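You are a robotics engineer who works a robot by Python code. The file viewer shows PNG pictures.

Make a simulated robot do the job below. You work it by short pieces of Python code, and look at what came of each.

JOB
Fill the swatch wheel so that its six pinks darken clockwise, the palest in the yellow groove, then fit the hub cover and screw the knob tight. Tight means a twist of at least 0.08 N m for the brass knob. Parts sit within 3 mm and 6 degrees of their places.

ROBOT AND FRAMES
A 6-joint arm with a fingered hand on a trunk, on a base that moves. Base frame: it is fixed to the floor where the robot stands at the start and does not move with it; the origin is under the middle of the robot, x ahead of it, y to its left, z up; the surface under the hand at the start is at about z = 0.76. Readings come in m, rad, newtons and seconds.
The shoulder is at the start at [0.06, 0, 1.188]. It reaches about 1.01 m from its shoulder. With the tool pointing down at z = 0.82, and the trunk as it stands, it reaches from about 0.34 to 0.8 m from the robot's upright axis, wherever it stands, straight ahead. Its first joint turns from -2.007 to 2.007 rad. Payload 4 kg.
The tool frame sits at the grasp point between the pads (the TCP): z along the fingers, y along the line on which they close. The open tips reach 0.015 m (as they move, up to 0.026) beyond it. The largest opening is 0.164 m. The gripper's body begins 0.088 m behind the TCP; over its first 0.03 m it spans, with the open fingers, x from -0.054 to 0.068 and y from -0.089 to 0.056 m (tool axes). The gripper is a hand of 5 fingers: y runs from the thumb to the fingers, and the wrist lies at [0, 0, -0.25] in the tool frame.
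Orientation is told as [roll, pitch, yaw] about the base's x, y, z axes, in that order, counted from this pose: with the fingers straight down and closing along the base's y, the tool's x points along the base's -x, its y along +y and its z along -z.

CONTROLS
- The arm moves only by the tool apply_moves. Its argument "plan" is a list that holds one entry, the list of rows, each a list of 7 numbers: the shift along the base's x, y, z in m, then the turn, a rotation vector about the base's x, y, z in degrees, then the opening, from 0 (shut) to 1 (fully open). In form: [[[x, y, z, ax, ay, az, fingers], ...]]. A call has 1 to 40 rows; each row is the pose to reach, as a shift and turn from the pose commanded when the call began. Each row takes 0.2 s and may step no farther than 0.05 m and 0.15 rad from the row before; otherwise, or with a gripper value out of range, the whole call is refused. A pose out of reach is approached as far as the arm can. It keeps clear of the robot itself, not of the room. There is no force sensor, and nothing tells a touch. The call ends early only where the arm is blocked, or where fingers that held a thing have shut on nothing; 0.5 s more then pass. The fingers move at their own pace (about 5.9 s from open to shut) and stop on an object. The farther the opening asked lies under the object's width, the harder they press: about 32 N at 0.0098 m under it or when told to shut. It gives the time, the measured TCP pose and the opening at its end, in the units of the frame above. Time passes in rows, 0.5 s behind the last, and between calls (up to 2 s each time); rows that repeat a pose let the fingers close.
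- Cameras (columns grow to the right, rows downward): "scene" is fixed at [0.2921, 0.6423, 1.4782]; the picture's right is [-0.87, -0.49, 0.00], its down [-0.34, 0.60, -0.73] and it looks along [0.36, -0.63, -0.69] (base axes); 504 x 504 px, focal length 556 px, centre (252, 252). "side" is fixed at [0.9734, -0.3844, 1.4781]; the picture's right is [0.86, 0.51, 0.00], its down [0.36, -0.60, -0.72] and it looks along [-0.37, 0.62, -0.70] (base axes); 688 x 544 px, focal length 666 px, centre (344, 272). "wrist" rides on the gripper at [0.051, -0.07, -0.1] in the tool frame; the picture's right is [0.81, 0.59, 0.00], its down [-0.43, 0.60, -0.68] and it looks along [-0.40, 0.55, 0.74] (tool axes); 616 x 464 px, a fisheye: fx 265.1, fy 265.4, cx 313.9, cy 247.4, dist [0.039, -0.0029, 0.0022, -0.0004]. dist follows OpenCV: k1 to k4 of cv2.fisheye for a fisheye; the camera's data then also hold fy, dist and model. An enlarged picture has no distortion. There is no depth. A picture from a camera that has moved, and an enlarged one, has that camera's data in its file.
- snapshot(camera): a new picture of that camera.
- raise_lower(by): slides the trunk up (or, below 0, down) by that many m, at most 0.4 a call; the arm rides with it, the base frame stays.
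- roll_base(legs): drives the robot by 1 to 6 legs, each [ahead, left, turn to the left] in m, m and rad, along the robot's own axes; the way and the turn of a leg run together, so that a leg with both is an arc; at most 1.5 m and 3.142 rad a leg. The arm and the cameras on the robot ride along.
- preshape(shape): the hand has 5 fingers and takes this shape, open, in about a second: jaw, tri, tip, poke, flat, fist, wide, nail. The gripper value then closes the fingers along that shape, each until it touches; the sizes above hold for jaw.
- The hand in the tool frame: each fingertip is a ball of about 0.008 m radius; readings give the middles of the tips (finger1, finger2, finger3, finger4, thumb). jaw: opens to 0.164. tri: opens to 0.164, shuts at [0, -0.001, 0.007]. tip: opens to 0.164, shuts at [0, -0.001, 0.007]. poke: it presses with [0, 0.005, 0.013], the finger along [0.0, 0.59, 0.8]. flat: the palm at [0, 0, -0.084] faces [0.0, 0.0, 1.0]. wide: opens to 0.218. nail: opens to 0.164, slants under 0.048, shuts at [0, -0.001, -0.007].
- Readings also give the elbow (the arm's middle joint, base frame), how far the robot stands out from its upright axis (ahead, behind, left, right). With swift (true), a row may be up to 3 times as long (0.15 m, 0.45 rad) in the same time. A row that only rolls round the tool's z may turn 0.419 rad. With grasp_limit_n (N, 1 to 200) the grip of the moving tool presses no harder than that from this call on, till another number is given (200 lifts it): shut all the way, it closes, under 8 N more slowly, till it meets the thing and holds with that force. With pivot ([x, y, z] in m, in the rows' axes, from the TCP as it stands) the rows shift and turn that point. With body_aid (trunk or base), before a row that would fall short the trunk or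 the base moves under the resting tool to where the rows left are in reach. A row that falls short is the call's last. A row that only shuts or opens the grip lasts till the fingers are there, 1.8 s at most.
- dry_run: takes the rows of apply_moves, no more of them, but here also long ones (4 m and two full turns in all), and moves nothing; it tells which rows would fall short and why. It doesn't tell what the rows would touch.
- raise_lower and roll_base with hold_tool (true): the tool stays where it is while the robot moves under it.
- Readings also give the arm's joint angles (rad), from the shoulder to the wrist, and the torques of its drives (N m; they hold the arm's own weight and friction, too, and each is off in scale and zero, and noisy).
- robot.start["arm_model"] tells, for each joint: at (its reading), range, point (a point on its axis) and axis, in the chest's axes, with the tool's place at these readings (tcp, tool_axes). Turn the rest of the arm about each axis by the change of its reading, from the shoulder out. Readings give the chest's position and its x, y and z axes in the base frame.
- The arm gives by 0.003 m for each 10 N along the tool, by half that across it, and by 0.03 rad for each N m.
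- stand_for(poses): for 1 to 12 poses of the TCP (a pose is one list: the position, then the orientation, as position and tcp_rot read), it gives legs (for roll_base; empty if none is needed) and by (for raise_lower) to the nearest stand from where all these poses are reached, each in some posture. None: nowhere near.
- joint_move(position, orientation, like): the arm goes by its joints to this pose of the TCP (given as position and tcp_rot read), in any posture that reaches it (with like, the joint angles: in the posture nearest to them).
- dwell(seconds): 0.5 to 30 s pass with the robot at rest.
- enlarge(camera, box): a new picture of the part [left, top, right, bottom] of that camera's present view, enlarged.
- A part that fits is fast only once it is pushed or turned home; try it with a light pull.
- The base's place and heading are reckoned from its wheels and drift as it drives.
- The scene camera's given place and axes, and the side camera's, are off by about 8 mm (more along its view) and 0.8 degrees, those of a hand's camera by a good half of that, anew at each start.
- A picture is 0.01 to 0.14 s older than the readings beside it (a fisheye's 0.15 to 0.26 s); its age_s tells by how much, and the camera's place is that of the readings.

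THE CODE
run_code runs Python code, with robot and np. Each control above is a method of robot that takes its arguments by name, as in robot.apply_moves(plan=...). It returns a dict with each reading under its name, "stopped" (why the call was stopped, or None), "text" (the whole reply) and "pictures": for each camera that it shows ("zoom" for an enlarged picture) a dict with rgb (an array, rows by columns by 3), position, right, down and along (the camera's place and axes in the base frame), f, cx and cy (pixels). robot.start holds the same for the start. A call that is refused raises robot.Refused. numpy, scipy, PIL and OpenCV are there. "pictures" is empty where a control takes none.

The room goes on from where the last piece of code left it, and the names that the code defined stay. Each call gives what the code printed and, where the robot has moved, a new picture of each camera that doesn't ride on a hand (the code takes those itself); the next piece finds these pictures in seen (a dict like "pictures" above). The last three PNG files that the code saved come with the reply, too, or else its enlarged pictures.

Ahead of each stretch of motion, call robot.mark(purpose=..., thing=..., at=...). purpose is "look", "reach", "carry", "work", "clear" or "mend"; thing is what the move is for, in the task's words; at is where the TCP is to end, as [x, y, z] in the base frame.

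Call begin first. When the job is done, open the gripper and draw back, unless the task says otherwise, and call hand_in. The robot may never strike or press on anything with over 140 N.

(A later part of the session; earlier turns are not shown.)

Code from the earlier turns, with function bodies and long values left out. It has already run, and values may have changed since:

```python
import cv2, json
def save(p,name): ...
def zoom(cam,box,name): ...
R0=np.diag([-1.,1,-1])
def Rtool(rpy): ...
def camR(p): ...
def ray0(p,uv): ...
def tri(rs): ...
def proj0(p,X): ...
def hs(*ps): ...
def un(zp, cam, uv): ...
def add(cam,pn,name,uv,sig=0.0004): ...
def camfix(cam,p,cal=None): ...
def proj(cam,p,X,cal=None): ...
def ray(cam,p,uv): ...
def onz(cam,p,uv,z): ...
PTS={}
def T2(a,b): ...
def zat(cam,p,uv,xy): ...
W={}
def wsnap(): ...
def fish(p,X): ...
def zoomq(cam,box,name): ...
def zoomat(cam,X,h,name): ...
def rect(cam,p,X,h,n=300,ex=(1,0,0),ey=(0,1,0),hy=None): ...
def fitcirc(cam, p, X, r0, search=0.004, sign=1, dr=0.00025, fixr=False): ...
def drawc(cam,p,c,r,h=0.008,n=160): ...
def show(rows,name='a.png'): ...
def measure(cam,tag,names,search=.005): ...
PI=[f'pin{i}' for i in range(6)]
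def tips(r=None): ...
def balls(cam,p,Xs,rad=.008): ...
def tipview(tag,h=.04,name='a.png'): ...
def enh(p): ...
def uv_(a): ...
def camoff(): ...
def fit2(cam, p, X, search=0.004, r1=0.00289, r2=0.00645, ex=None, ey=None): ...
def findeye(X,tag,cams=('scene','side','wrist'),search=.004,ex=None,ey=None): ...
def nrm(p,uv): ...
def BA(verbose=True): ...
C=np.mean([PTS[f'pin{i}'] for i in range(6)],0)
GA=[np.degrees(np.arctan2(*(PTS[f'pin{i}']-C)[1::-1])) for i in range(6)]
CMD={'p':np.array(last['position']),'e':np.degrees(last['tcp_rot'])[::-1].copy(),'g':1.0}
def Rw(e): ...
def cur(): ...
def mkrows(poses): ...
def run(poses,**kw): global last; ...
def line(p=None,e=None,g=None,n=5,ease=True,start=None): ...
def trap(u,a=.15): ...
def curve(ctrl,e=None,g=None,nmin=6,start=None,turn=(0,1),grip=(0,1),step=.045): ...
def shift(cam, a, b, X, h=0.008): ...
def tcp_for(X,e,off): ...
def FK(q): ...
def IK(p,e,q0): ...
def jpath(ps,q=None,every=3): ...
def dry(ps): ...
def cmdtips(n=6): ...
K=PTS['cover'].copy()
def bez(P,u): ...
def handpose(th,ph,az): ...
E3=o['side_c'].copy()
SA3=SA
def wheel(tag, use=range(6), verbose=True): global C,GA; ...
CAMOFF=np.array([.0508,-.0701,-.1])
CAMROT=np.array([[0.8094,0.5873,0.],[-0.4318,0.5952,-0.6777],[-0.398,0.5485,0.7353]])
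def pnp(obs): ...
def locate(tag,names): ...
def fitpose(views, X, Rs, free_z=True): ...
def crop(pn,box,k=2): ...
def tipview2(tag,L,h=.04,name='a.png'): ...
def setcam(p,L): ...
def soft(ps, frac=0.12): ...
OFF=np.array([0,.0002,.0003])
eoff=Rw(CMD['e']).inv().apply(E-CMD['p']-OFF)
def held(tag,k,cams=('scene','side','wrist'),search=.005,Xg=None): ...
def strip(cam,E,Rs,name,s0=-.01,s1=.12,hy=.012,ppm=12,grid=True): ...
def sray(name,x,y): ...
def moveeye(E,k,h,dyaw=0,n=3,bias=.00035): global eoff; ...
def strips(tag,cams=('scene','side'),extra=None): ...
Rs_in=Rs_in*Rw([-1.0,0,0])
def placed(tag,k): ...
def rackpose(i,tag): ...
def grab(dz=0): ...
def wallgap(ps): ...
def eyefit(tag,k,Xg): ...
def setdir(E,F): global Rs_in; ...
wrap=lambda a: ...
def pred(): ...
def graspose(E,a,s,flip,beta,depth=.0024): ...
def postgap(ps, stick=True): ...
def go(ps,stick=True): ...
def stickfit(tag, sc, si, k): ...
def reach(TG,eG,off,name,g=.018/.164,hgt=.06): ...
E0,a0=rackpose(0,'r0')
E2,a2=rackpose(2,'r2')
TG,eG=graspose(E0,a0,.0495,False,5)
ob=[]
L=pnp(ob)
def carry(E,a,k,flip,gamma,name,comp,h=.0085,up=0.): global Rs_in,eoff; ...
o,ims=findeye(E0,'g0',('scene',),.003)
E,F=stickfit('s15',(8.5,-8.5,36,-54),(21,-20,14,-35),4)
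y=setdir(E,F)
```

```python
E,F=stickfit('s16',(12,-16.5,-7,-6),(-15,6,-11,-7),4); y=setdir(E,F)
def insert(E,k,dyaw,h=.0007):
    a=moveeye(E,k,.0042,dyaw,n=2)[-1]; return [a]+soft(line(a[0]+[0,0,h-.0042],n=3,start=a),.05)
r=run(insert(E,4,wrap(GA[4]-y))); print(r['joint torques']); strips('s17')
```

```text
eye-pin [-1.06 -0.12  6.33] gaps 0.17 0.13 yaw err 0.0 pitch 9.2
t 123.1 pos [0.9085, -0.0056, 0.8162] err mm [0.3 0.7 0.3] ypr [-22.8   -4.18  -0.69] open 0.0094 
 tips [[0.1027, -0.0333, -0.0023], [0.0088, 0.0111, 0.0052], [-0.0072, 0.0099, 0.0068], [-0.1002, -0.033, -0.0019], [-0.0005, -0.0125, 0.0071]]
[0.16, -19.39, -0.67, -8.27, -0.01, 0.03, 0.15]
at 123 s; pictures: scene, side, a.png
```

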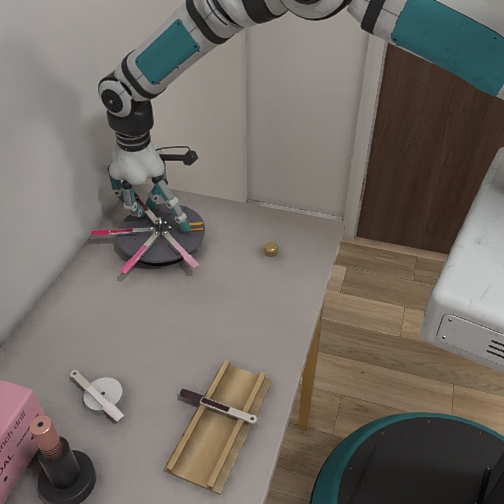

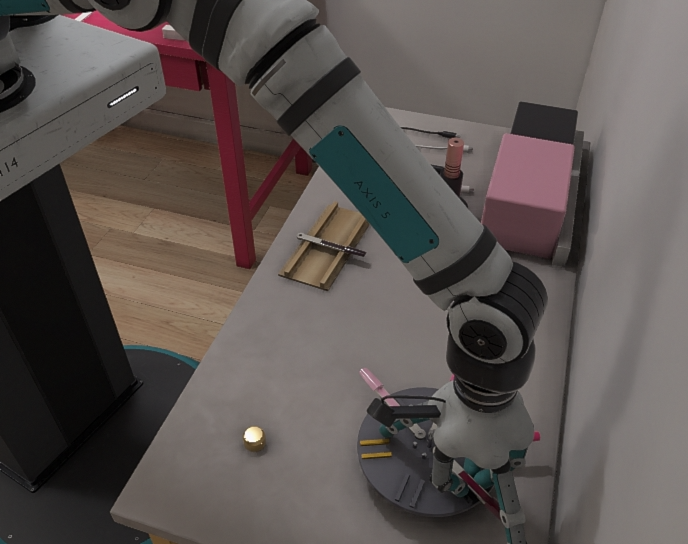

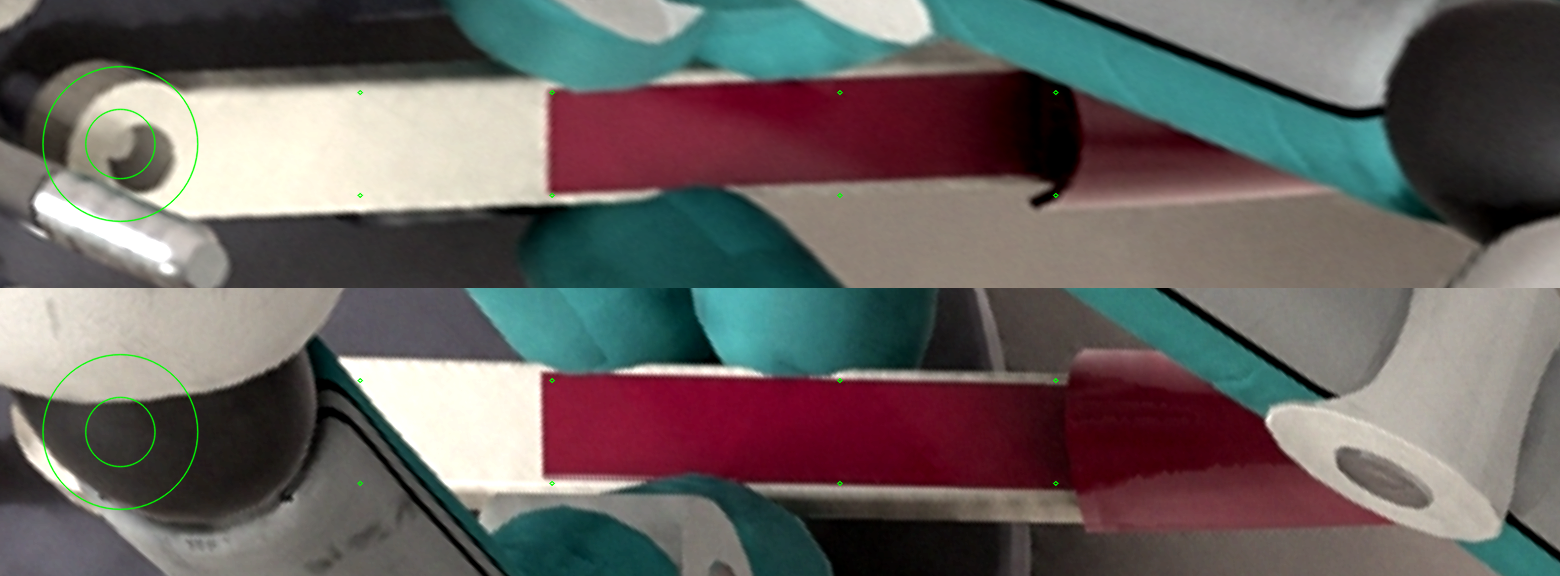

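```python
E,F=stickfit('s17',(20,-14,-30,21),(-20,17,2,-4),4); u,v=uv_(GA[4]); d=E-PTS['pin4']; print('along',d@u,'side',d@v,'F side',(F-PTS['pin4'])@v)
show([[enh(zoomat('wrist',PTS['pin4'],.02,'w_p4')),enh(zoomat('scene',PTS['pin4'],.02,'sc_p4'))]])
```

```text
eye-pin [-0.93  0.41  3.09] gaps 0.17 0.13 yaw err 0.62 pitch 5.9
along -0.0010174442919692402 side -1.0286473098764423e-05 F side 0.0008259357768090696
at 123 s; pictures: a.png
```

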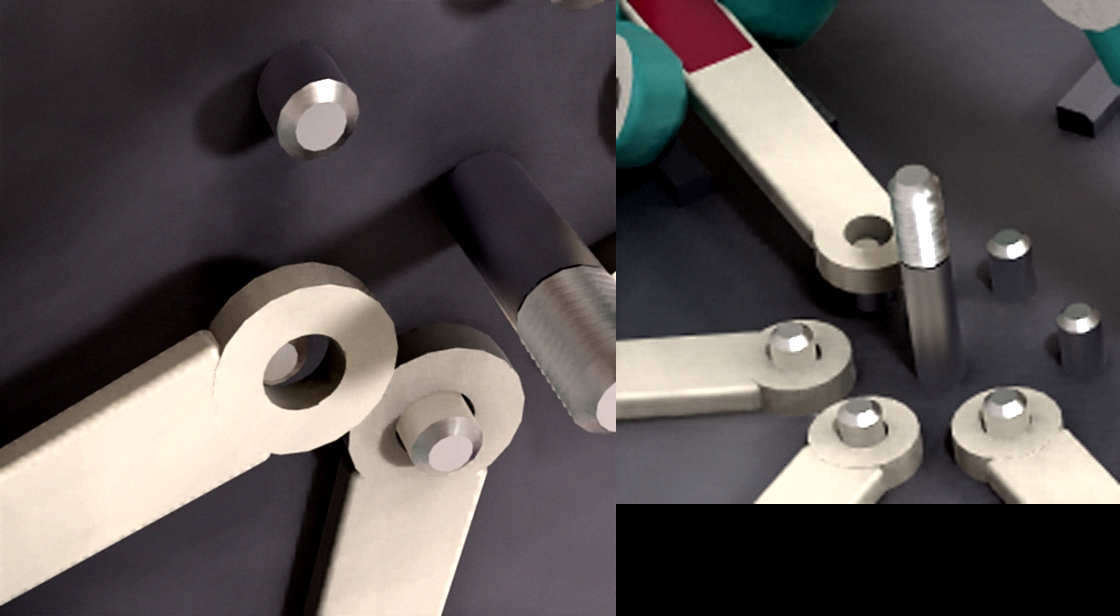

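```python
y=setdir(E,F); eoff=Rw(CMD['e']).inv().apply(E-CMD['p']-OFF)
p=CMD['p']+.00075*u-.0002*v
ps=line(p,n=1); ps+=soft(line(p+[0,0,-.0002],CMD['e']+[-.3,-1.1,0],n=2,start=ps[-1]),.05)
r=run(ps); print(r['joint torques']); strips('s18')
```

```text
t 124.1 pos [0.907, -0.0072, 0.8159] err mm [-1.8 -0.4  0.2] ypr [-22.8   -5.27  -0.69] open 0.0094 
 tips [[0.1027, -0.0333, -0.0023], [0.0088, 0.0111, 0.0052], [-0.0072, 0.0099, 0.0068], [-0.1002, -0.033, -0.0019], [-0.0005, -0.0125, 0.0071]]
[-0.31, -18.89, -0.76, -8.83, -0.05, 0.12, 0.2]
at 124 s; pictures: scene, side, a.png
```

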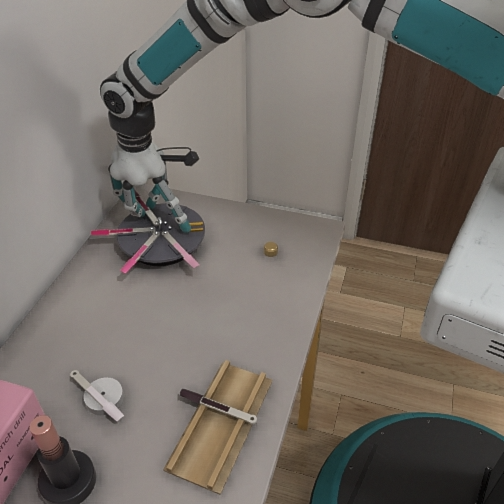

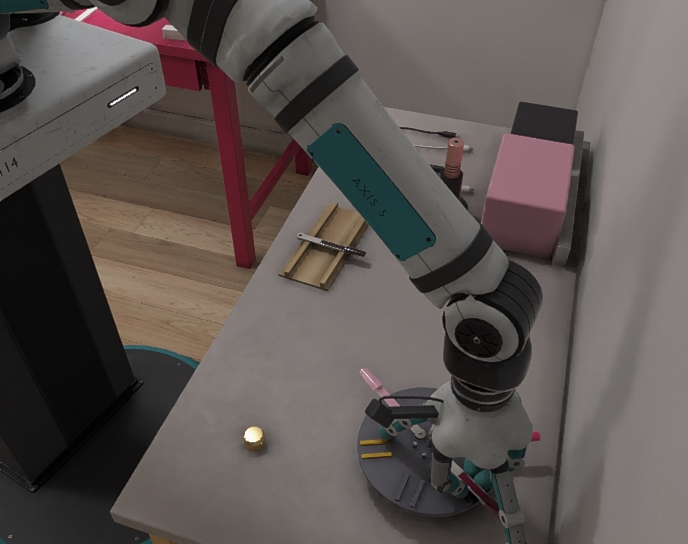

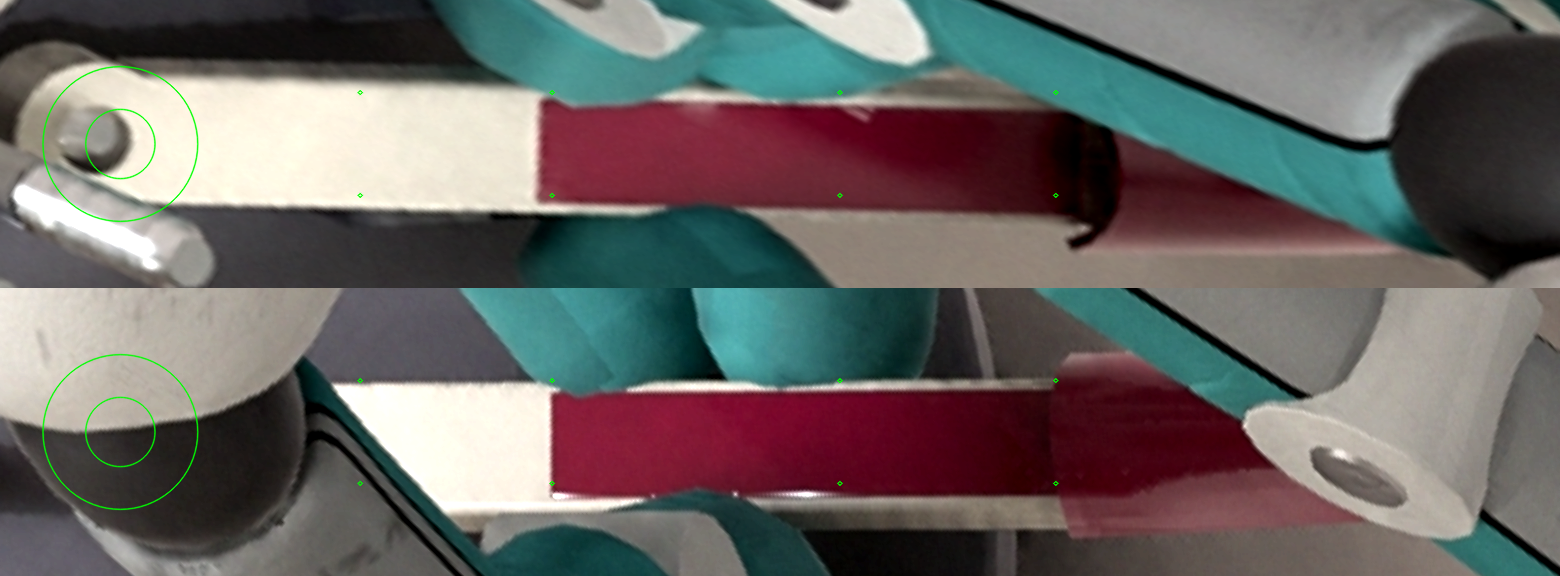

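```python
E,F=stickfit('s18',(-23,5,0,-19),(3,-14,-4,-9),4); fs=(F-PTS['pin4'])@v; print('F side',fs); assert abs(fs)<.0013
robot.mark(purpose='clear',thing='burgundy swatch',at=CMD['p'].tolist())
r=run([(CMD['p'],CMD['e'],.018/.164)]); placed('p4',4)
```

```text
eye-pin [-0.56 -0.04  0.33] gaps 0.07 0.25 yaw err -0.34 pitch 8.4
F side -0.0007328440083037765
t 125.6 pos [0.9071, -0.0068, 0.8159] err mm [-1.7 -0.   0.2] ypr [-22.8   -5.27  -0.69] open 0.0198 
 tips [[0.1056, -0.0335, -0.0052], [0.0096, 0.0134, 0.0063], [-0.0098, 0.0141, 0.0058], [-0.1062, -0.0348, -0.0051], [-0.0003, -0.0172, 0.0058]]
at 126 s; pictures: scene, side, a.png
```

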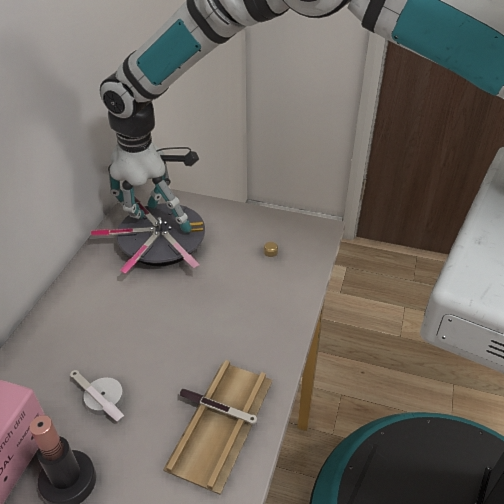

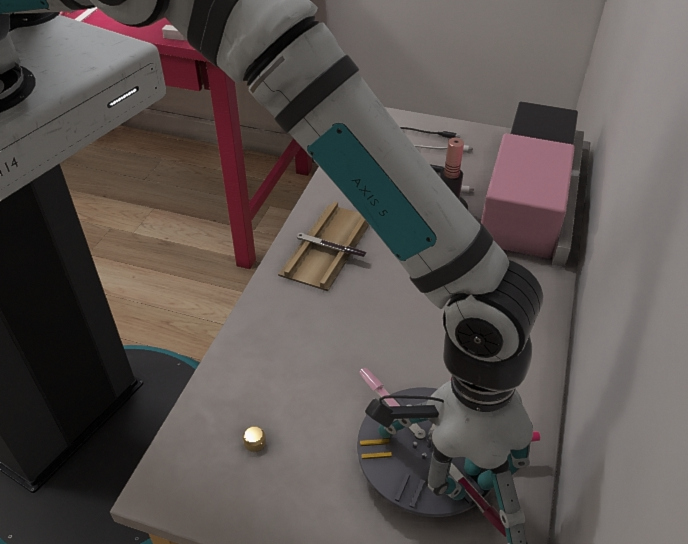

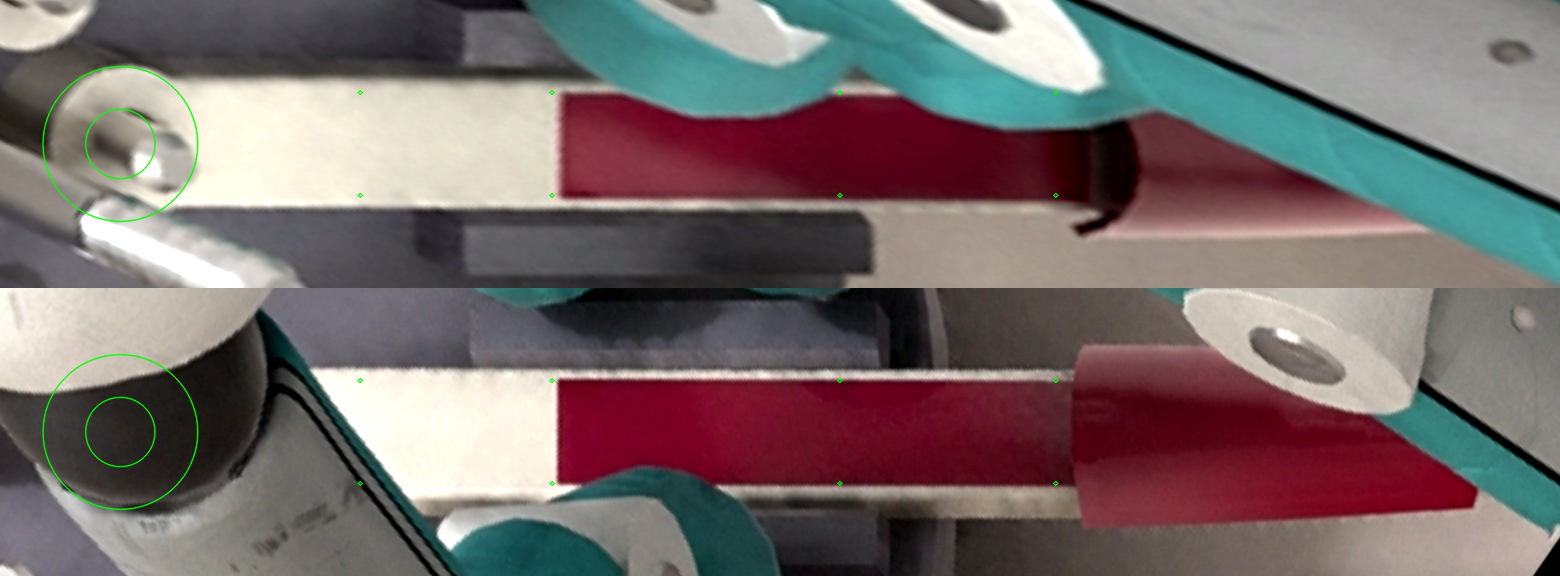

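```python
def reach(TG,eG,off,name,g=.018/.164,hgt=.06,turn=(.12,.95)):
    tg=TG-off; p0=CMD['p'].copy()
    for up in np.arange(0,.09,.01):
        ps=line(p0+[0,0,.008],n=1)
        ps+=curve([p0+[-.005,0,hgt+up],(p0+tg)/2+[0,0,hgt+up/2],tg+[0,0,hgt+.01],tg+[0,0,.04],tg+[0,0,.014]],e=eG,g=g,start=ps[-1],turn=turn,grip=(.05,.3))
        if postgap(ps,False)>.009: break
    ps+=soft(line(tg,n=3,start=ps[-1]),.05); print('up',up)
    robot.mark(purpose='reach',thing=name,at=TG.tolist()); return go(ps,False)
E2,a2=rackpose(2,'r2'); TG,eG=graspose(E2,a2,.0495,False,5)
r=reach(TG,eG,np.array([0,.0004,0]),'darkest swatch')
wsnap(); o,ims=findeye(E2,'n2',('wrist',),.004)
def pnp1(o,X):
    oc=o['wrist'][0]; Xw=oc+(o['wrist_c']-oc)/o['wrist_k']*1.003; Rt=camR(W['p']).T@CAMROT
    tcp=W['p']['position']-Rt@CAMOFF+(X-Xw); print('tcp-cmd',((tcp-CMD['p'])*1000).round(2)); return tcp,Rt
L=pnp1(o,E2); print('to go',((TG-L[0])*1000).round(2)); tipview2('tv27',L,.05)
```

```text
scene [-0.15  1.49  0.  ] scale 1.006 score 7.5
side [-0.18  1.5   0.  ] scale 0.998 score 6.3
stick 2 moved [-0.16  1.49  0.02] angle 6.95 1.0
up 0.02
wall gap 0.0261 post gap 0.0137
27 every row is in reach
t 131.4 pos [0.5519, 0.2789, 0.7853] err mm [-0.1  0.6  1.7] ypr [ 6.99  5.04 -0.52] open 0.0195 
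 tips [[0.1131, -0.0363, -0.0107], [0.0101, 0.0134, 0.0059], [-0.0098, 0.0141, 0.0058], [-0.1128, -0.0356, -0.0109], [-0.0003, -0.0178, 0.0055]]
wrist [-1.21  2.17  0.  ] scale 1.017 score 6.9
tcp-cmd [ 0.42  0.22 -0.7 ]
to go [-0.42  0.18  0.7 ]
at 131 s; pictures: scene, side, a.png
```

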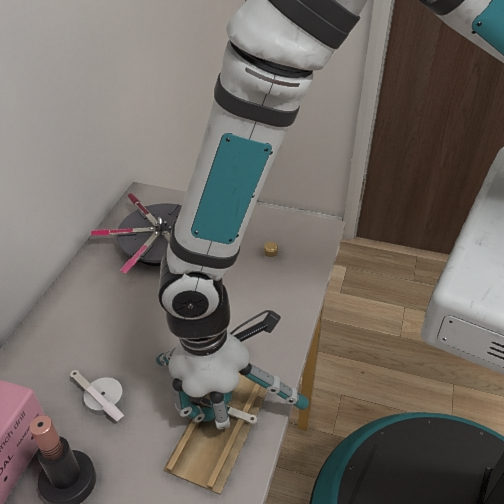

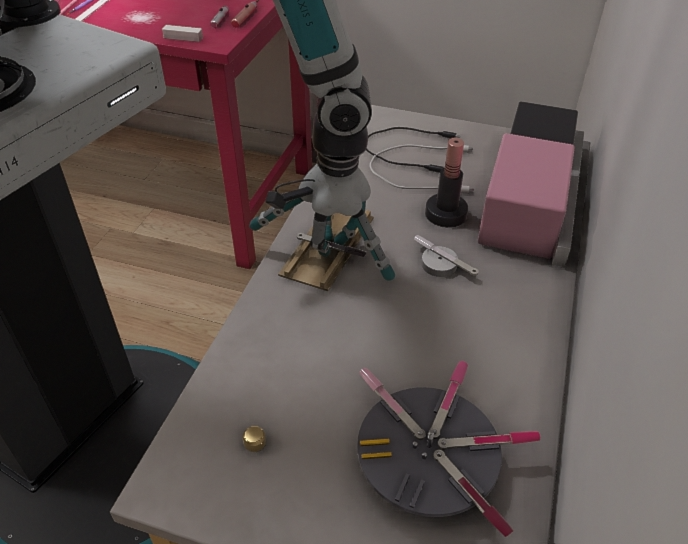

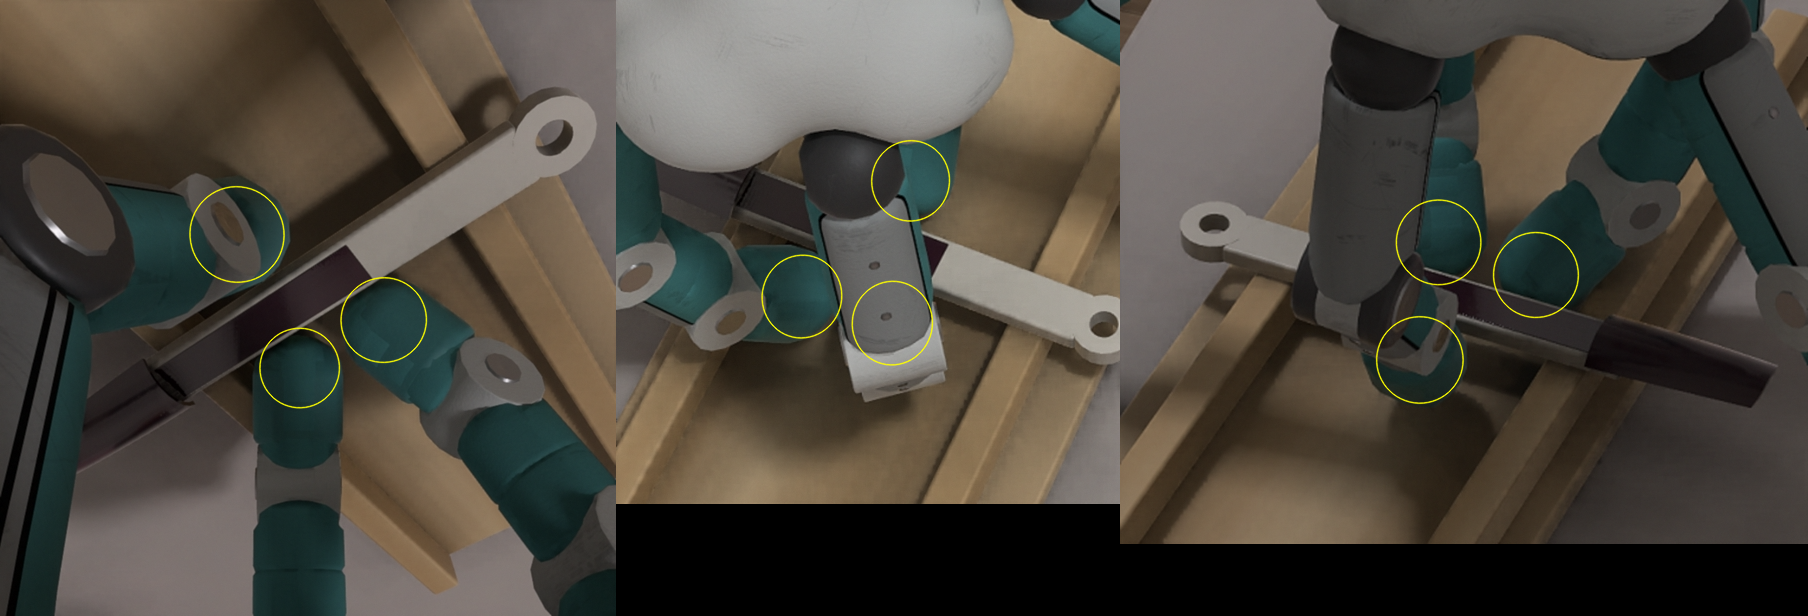

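```python
wheel('wh5',[0,5])
r=grab(.0004); wsnap(); o,ims=findeye(E2,'g2',('scene',),.005); sh=(o['scene_c']-E2)@uv_(a2)[1]
r=go(carry(o['scene_c'],a2-.75*np.degrees((sh-.0006)/.0495),5,False,4,'darkest swatch',[0,-.0022,.001]))
strips('s19')
```

```text
wheel moved mm [-0.27  0.09] deg -0.04 n 11 res 3e-05
t 132.9 pos [0.5517, 0.2784, 0.7848] err mm [-0.3  0.1  0.8] ypr [ 6.99  5.04 -0.52] open 0.0086 
 tips [[0.1034, -0.0326, -0.0029], [0.007, 0.0108, 0.0071], [-0.0086, 0.011, 0.0067], [-0.1057, -0.0352, -0.0049], [-0.0001, -0.0129, 0.007]]
scene [ 0.16 -0.16  0.  ] scale 1.004 score 7.0
up 0.07
wall gap 0.1764 post gap 0.0058
24 every row is in reach
t 137.8 pos [0.8567, -0.0447, 0.8257] err mm [0.7 0.4 0.4] ypr [-84.57  -4.24  -0.4 ] open 0.0069 
 tips [[0.1051, -0.0339, -0.0038], [0.0076, 0.0107, 0.0073], [-0.0086, 0.011, 0.0067], [-0.1017, -0.0334, -0.0015], [-0.0001, -0.0129, 0.007]]
at 138 s; pictures: scene, side, a.png
```

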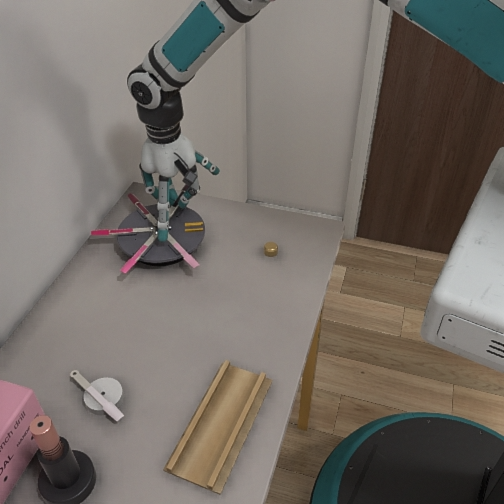

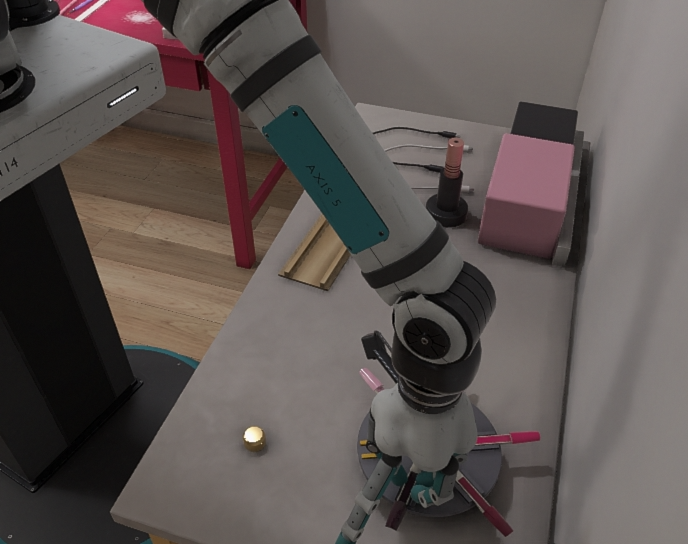

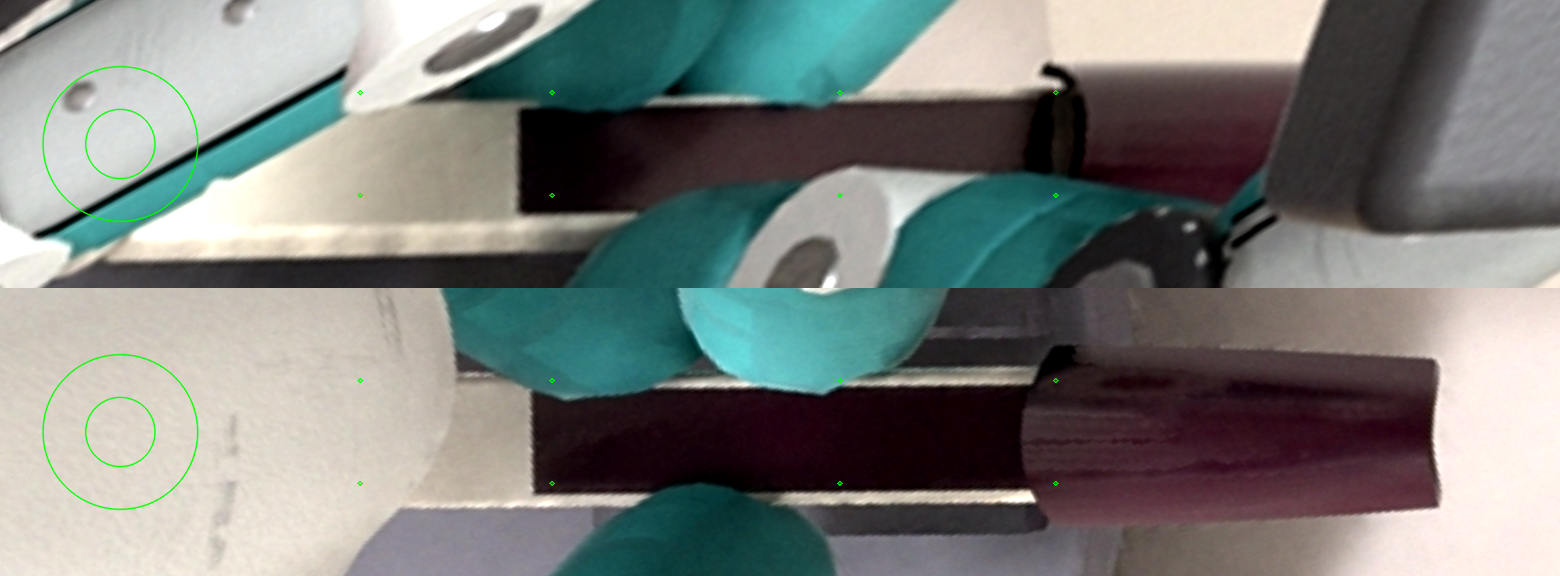

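```python
E,F=stickfit('s19',(-27,-25,-40,-7),(-21,-13,-16,-4.5),5); y=setdir(E,F)
p=zoomat('wrist',C+[0,0,.005],.032,'w28_pins'); im=enh(p).copy()
for k_ in PI+['post']:
    uv=proj('wrist',p,PTS[k_]); cv2.circle(im,tuple(int(x) for x in uv),3,(0,255,0),1); print(k_,uv)
show([[cv2.resize(im,None,fx=1.5,fy=1.5)]])
```

```text
eye-pin [-1.62  1.69  7.74] gaps 0.33 0.34 yaw err 1.58 pitch 7.8
pin0 [126.9489 300.6741]
pin1 [260.8682 216.2148]
pin2 [363.2483 278.7574]
pin3 [320.4145 405.7176]
pin4 [201.161  466.1133]
pin5 [109.9107 421.5516]
post [283.3041 429.0498]
at 138 s; pictures: a.png
```

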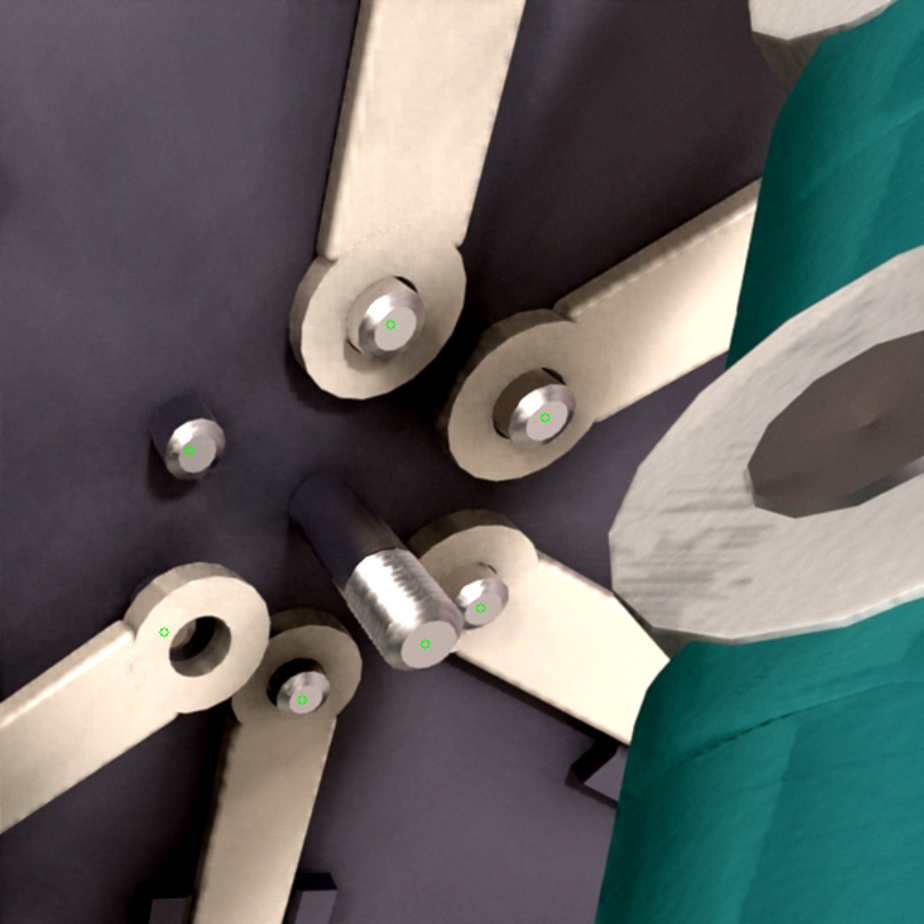

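```python
ob=[('w28_pins',np.array(uv)/1.5,PTS[k_]) for k_,uv in zip(['pin0','pin1','pin2','pin3','pin4','post'],[(198,455),(395,330),(547,421),(483,610),(306,699),(429,645)])]
def wristeye(tag,Eg,k,names,ob=None):
    p=zoomat('wrist',C+[0,0,.005],.032,tag)
    if ob is None:
        # the hand is known from the held eye; refine on the pins' tops
        Rs=Rw(CMD['e'])*Rs_in; c=fit2('wrist',p,Eg,.004,ex=Rs.apply([1.,0,0]),ey=Rs.apply([0,1.,0])); oc=camfix('wrist',p)[0]
        p['position']=p['position']+Eg-(oc+(c[0]-oc)/c[1]*1.003)
    else: setcam(p,pnp(ob))
    ob=[]
    for n_ in names:
        c,r_,s_,uv=fitcirc('wrist',p,PTS[n_],.0019 if n_=='post' else .0015,.0006,0,.00012,True); ob.append((tag,uv,PTS[n_]))
    L=pnp(ob); setcam(p,L); Rs=Rw(CMD['e'])*Rs_in
    c,kk,sc,uv,im=fit2('wrist',p,Eg,.003,ex=Rs.apply([1.,0,0]),ey=Rs.apply([0,1.,0])); oc=camfix('wrist',p)[0]
    print('wrist: eye-pin at given height',((c-PTS[f'pin{k}'])*1000).round(2),'by size',((oc+(c-oc)/kk*1.003-PTS[f'pin{k}'])*1000).round(2))
    im=enh(p).copy()
    for n_ in PI+['post']: cv2.circle(im,tuple(int(x) for x in proj('wrist',p,PTS[n_])),2,(0,255,0),1)
    return c,im
Ew,im=wristeye('w29',E,5,['pin0','pin1','pin2','pin3','pin4','post'],ob)
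Em=(E+2*Ew)/3
r=run(moveeye(Em,5,.0047,wrap(GA[5]-y))); strips('s20')
Ew,im=wristeye('w30',pred(),5,['pin0','pin1','pin2','pin3','pin4','post']); show([[im]],'b.png')
```

```text
pnp res 0.8 tcp-cmd mm [-1.06 -0.86  1.49] ypr [-84.64  -4.09  -0.2 ]
pnp res 0.6 tcp-cmd mm [-0.97 -0.82  1.33] ypr [-84.65  -4.1   -0.17]
wrist: eye-pin at given height [-1.7   1.82  7.72] by size [-1.65  1.82  7.63]
t 139.0 pos [0.8552, -0.0469, 0.8216] err mm [-1.1 -0.2 -0.7] ypr [-86.17  -3.84  -0.57] open 0.0076 
 tips [[0.1051, -0.0339, -0.0038], [0.0068, 0.011, 0.0079], [-0.0089, 0.01, 0.0073], [-0.1006, -0.0329, -0.0019], [0.0006, -0.0125, 0.008]]
pnp res 0.7 tcp-cmd mm [-1.35 -0.45 -0.23] ypr [-86.25  -3.82  -0.56]
wrist: eye-pin at given height [-0.16  0.6   4.66] by size [0.37 0.62 3.77]
at 139 s; pictures: scene, side, a.png, b.png
```

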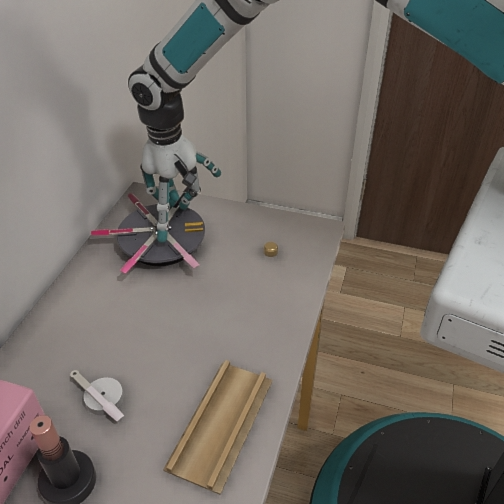

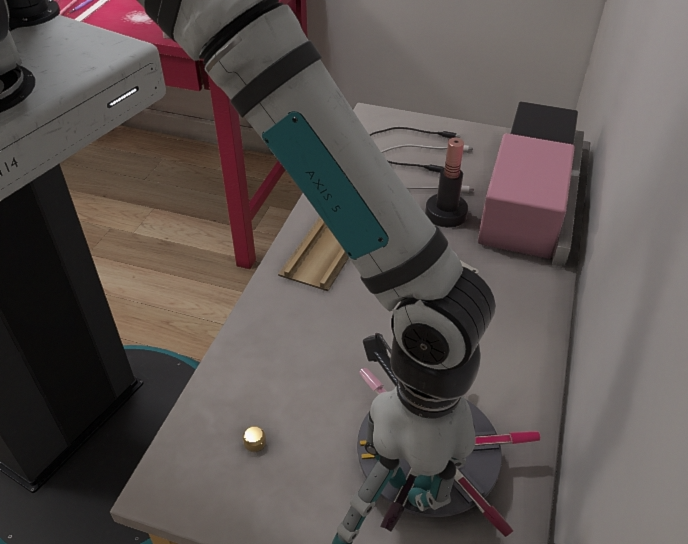

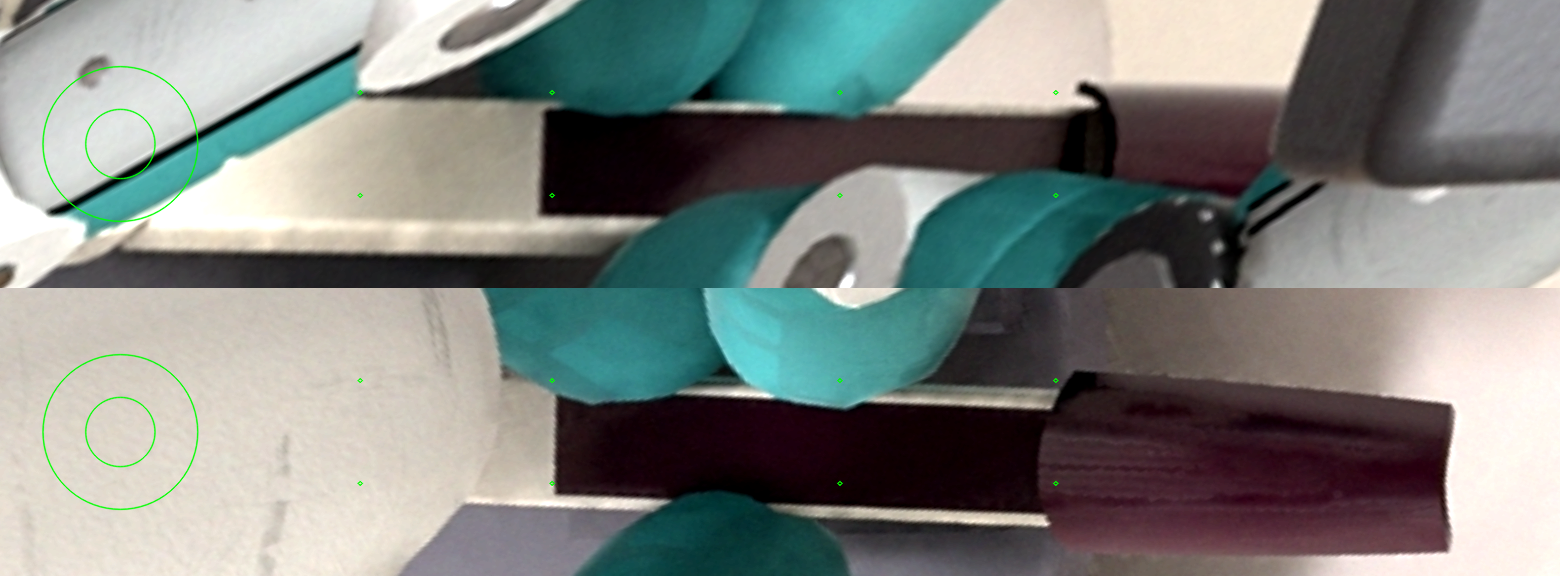

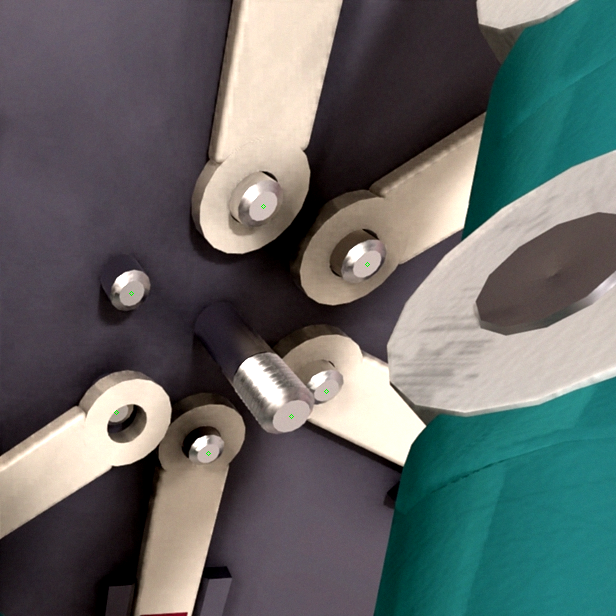

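```python
E,F=stickfit('s20',(-16,-14,-3,-23),(5,8,0,-29),5); y=setdir(E,F)
Em=(E+PTS['pin5']+np.array([.37,.62,3.77])/1000)/2
r=run(moveeye(Em,5,.0002,.85*wrap(GA[5]-y),bias=.0003)); strips('s21')
Ew,im=wristeye('w31',pred(),5,['pin0','pin1','pin2','pin3','pin4','post']); show([[im]],'b.png')
```

```text
eye-pin [0.08 0.57 3.31] gaps 0.42 0.28 yaw err -1.72 pitch 8.7
t 140.2 pos [0.8545, -0.0475, 0.8184] err mm [-2.8 -0.6 -0.5] ypr [-84.91  -3.9   -0.63] open 0.0073 
 tips [[0.1051, -0.0339, -0.0038], [0.0068, 0.011, 0.0079], [-0.0084, 0.011, 0.0073], [-0.1006, -0.0329, -0.0019], [-0.0005, -0.0131, 0.0063]]
pnp res 13.4 tcp-cmd mm [-0.8  -0.67 -0.27] ypr [-84.91  -3.94  -0.47]
wrist: eye-pin at given height [1.1  0.38 0.2 ] by size [-0.12  0.3   2.24]
at 140 s; pictures: scene, side, a.png, b.png
```

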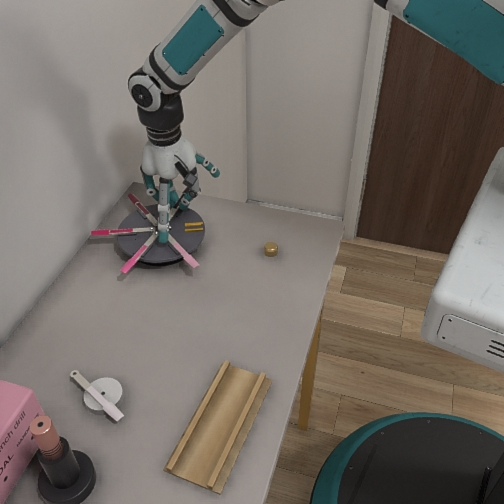

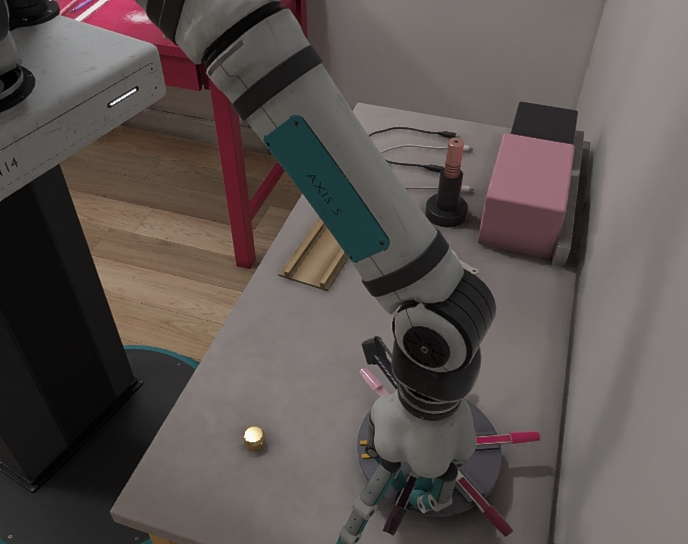

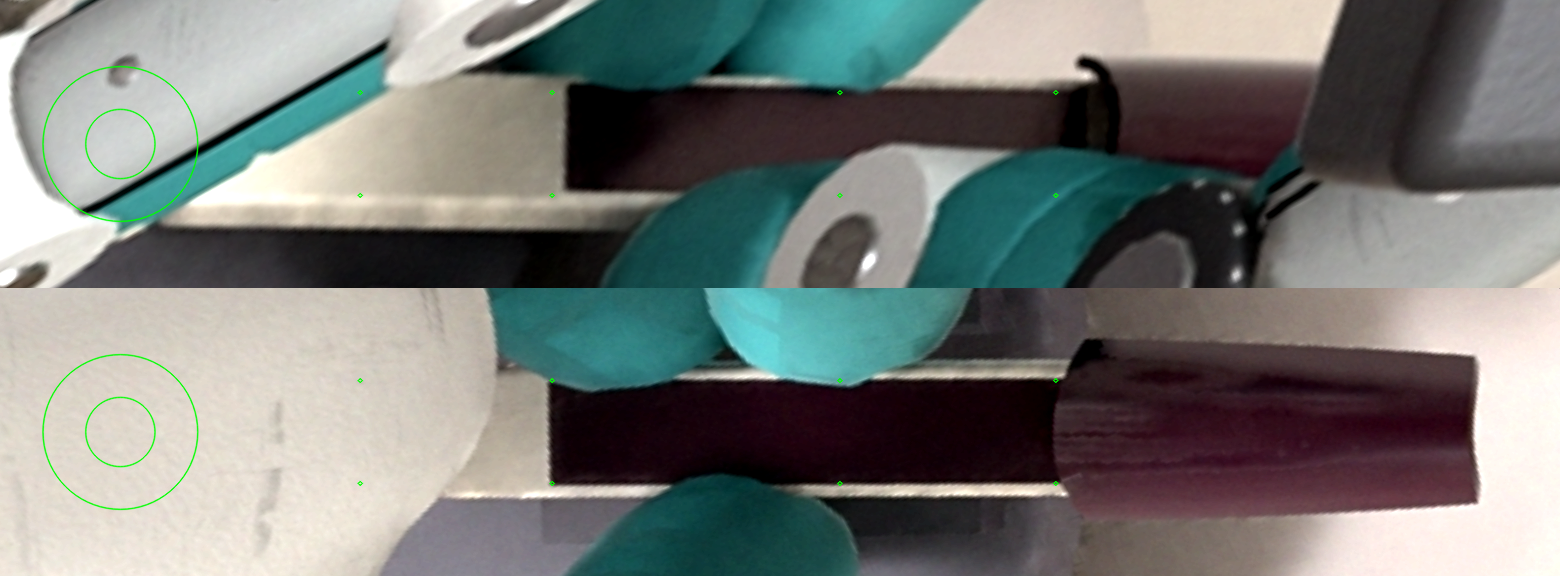

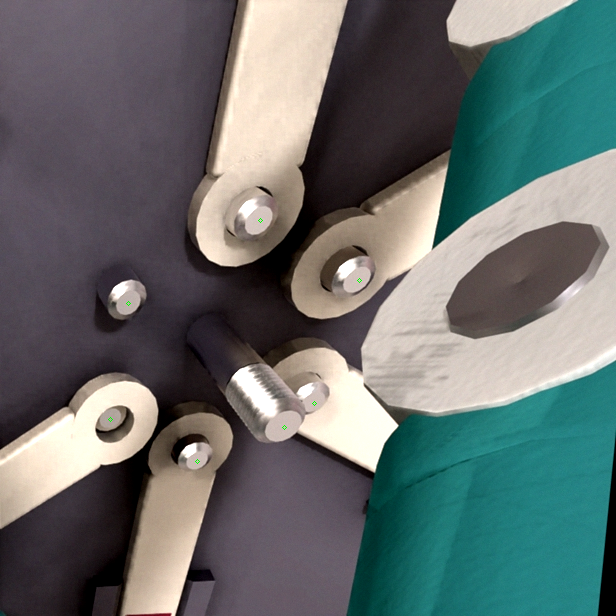

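```python
p=CMD['p']+[0,0,-.0018]+.0002*uv_(GA[5])[0]
r=run(line(p,n=2)+[(p,CMD['e'],.018/.164)]); placed('p5',5); show([[enh(zoomat('wrist',C+[0,0,.005],.032,'w32'))]],'b.png')
```

```text
t 142.1 pos [0.8563, -0.0462, 0.8177] err mm [-1.   0.9  0.6] ypr [-84.86  -4.07  -0.63] open 0.0174 
 tips [[0.1106, -0.0358, -0.009], [0.01, 0.0143, 0.0065], [-0.0112, 0.0137, 0.0078], [-0.1119, -0.0355, -0.0102], [-0.0001, -0.0169, 0.0069]]
at 142 s; pictures: scene, side, a.png, b.png
```

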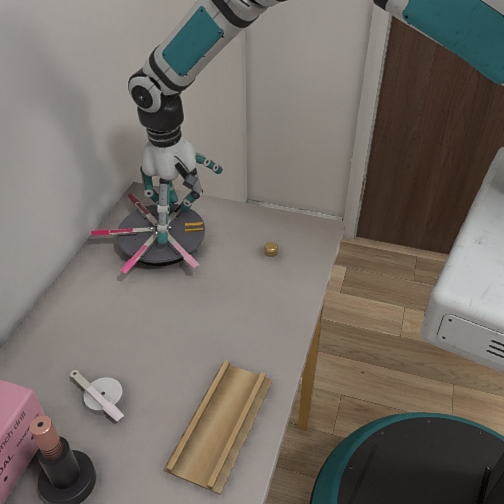

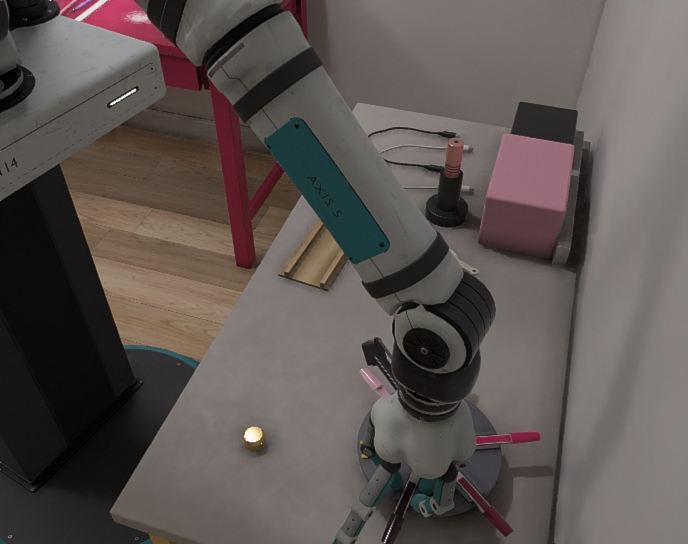

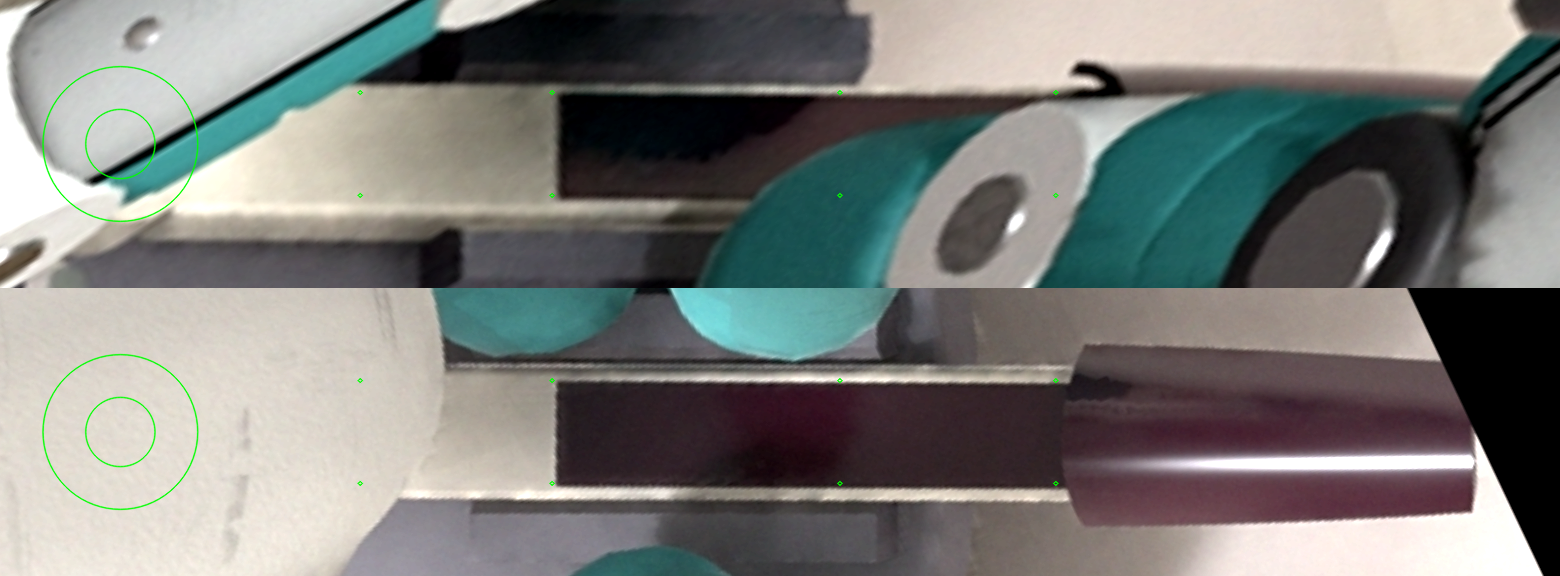

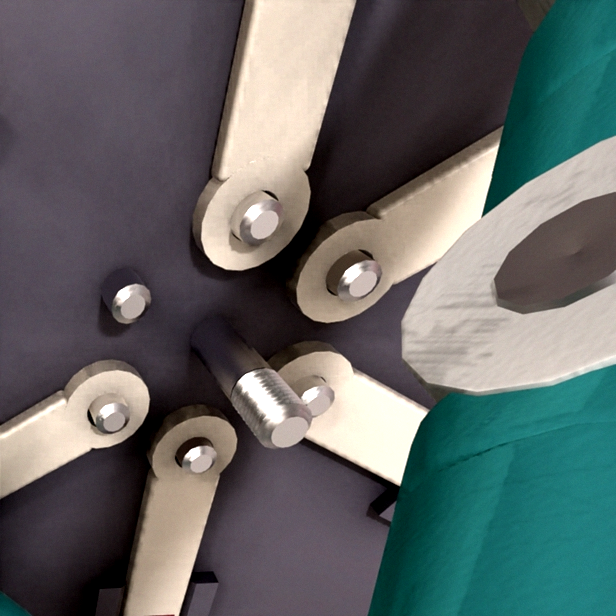

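```python
o,ims=findeye(E3,'c3',('scene',),.003); E3=o['scene_c']; a3=wrap(SA3)
show([[strip('scene',E3,Rw([a3,0,0]),'c3s')]],'b.png'); u,v=uv_(a3); print('cover along/side',(K-E3)@u,(K-E3)@v)
TG,eG=graspose(E3,a3,.017,True,5.5,.002); print(TG,eG)
for t in([.0102,.0137,.007],[0,-.0175,.007]): print(np.linalg.norm((TG+Rw(eG).apply(R0@np.array(t))-K)[:2])-.0278)
r=reach(TG+[0,0,.013],eG,np.array([.0005,0,0]),'palest pink swatch')
wsnap(); o,ims=findeye(E3,'n3',('wrist',),.004)
L=pnp1(o,E3); print('to go',((TG-L[0])*1000).round(2)); tipview2('tv28',L,.05)
```

```text
scene [-0.29  0.48  0.  ] scale 0.999 score 6.4
cover along/side 0.05740822494087221 0.008858053392085782
[0.7574 0.3437 0.784 ] [-12.2686  -5.5      0.    ]
0.0110540621333853
0.013294651299682159
up 0.01
wall gap 0.0807 post gap 0.0106
25 every row is in reach
t 148.0 pos [0.7558, 0.3434, 0.7978] err mm [-1.1 -0.3  0.8] ypr [-12.38  -5.56  -0.63] open 0.0174 
 tips [[0.1134, -0.0376, -0.0109], [0.01, 0.0143, 0.0065], [-0.011, 0.0142, 0.0064], [-0.112, -0.0361, -0.0112], [-0.0001, -0.0169, 0.0069]]
wrist [0.12 0.86 0.  ] scale 0.968 score 1.8
tcp-cmd [-2.89 -2.8   3.89]
to go [  3.39   2.8  -16.89]
at 148 s; pictures: scene, side, b.png, a.png
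```

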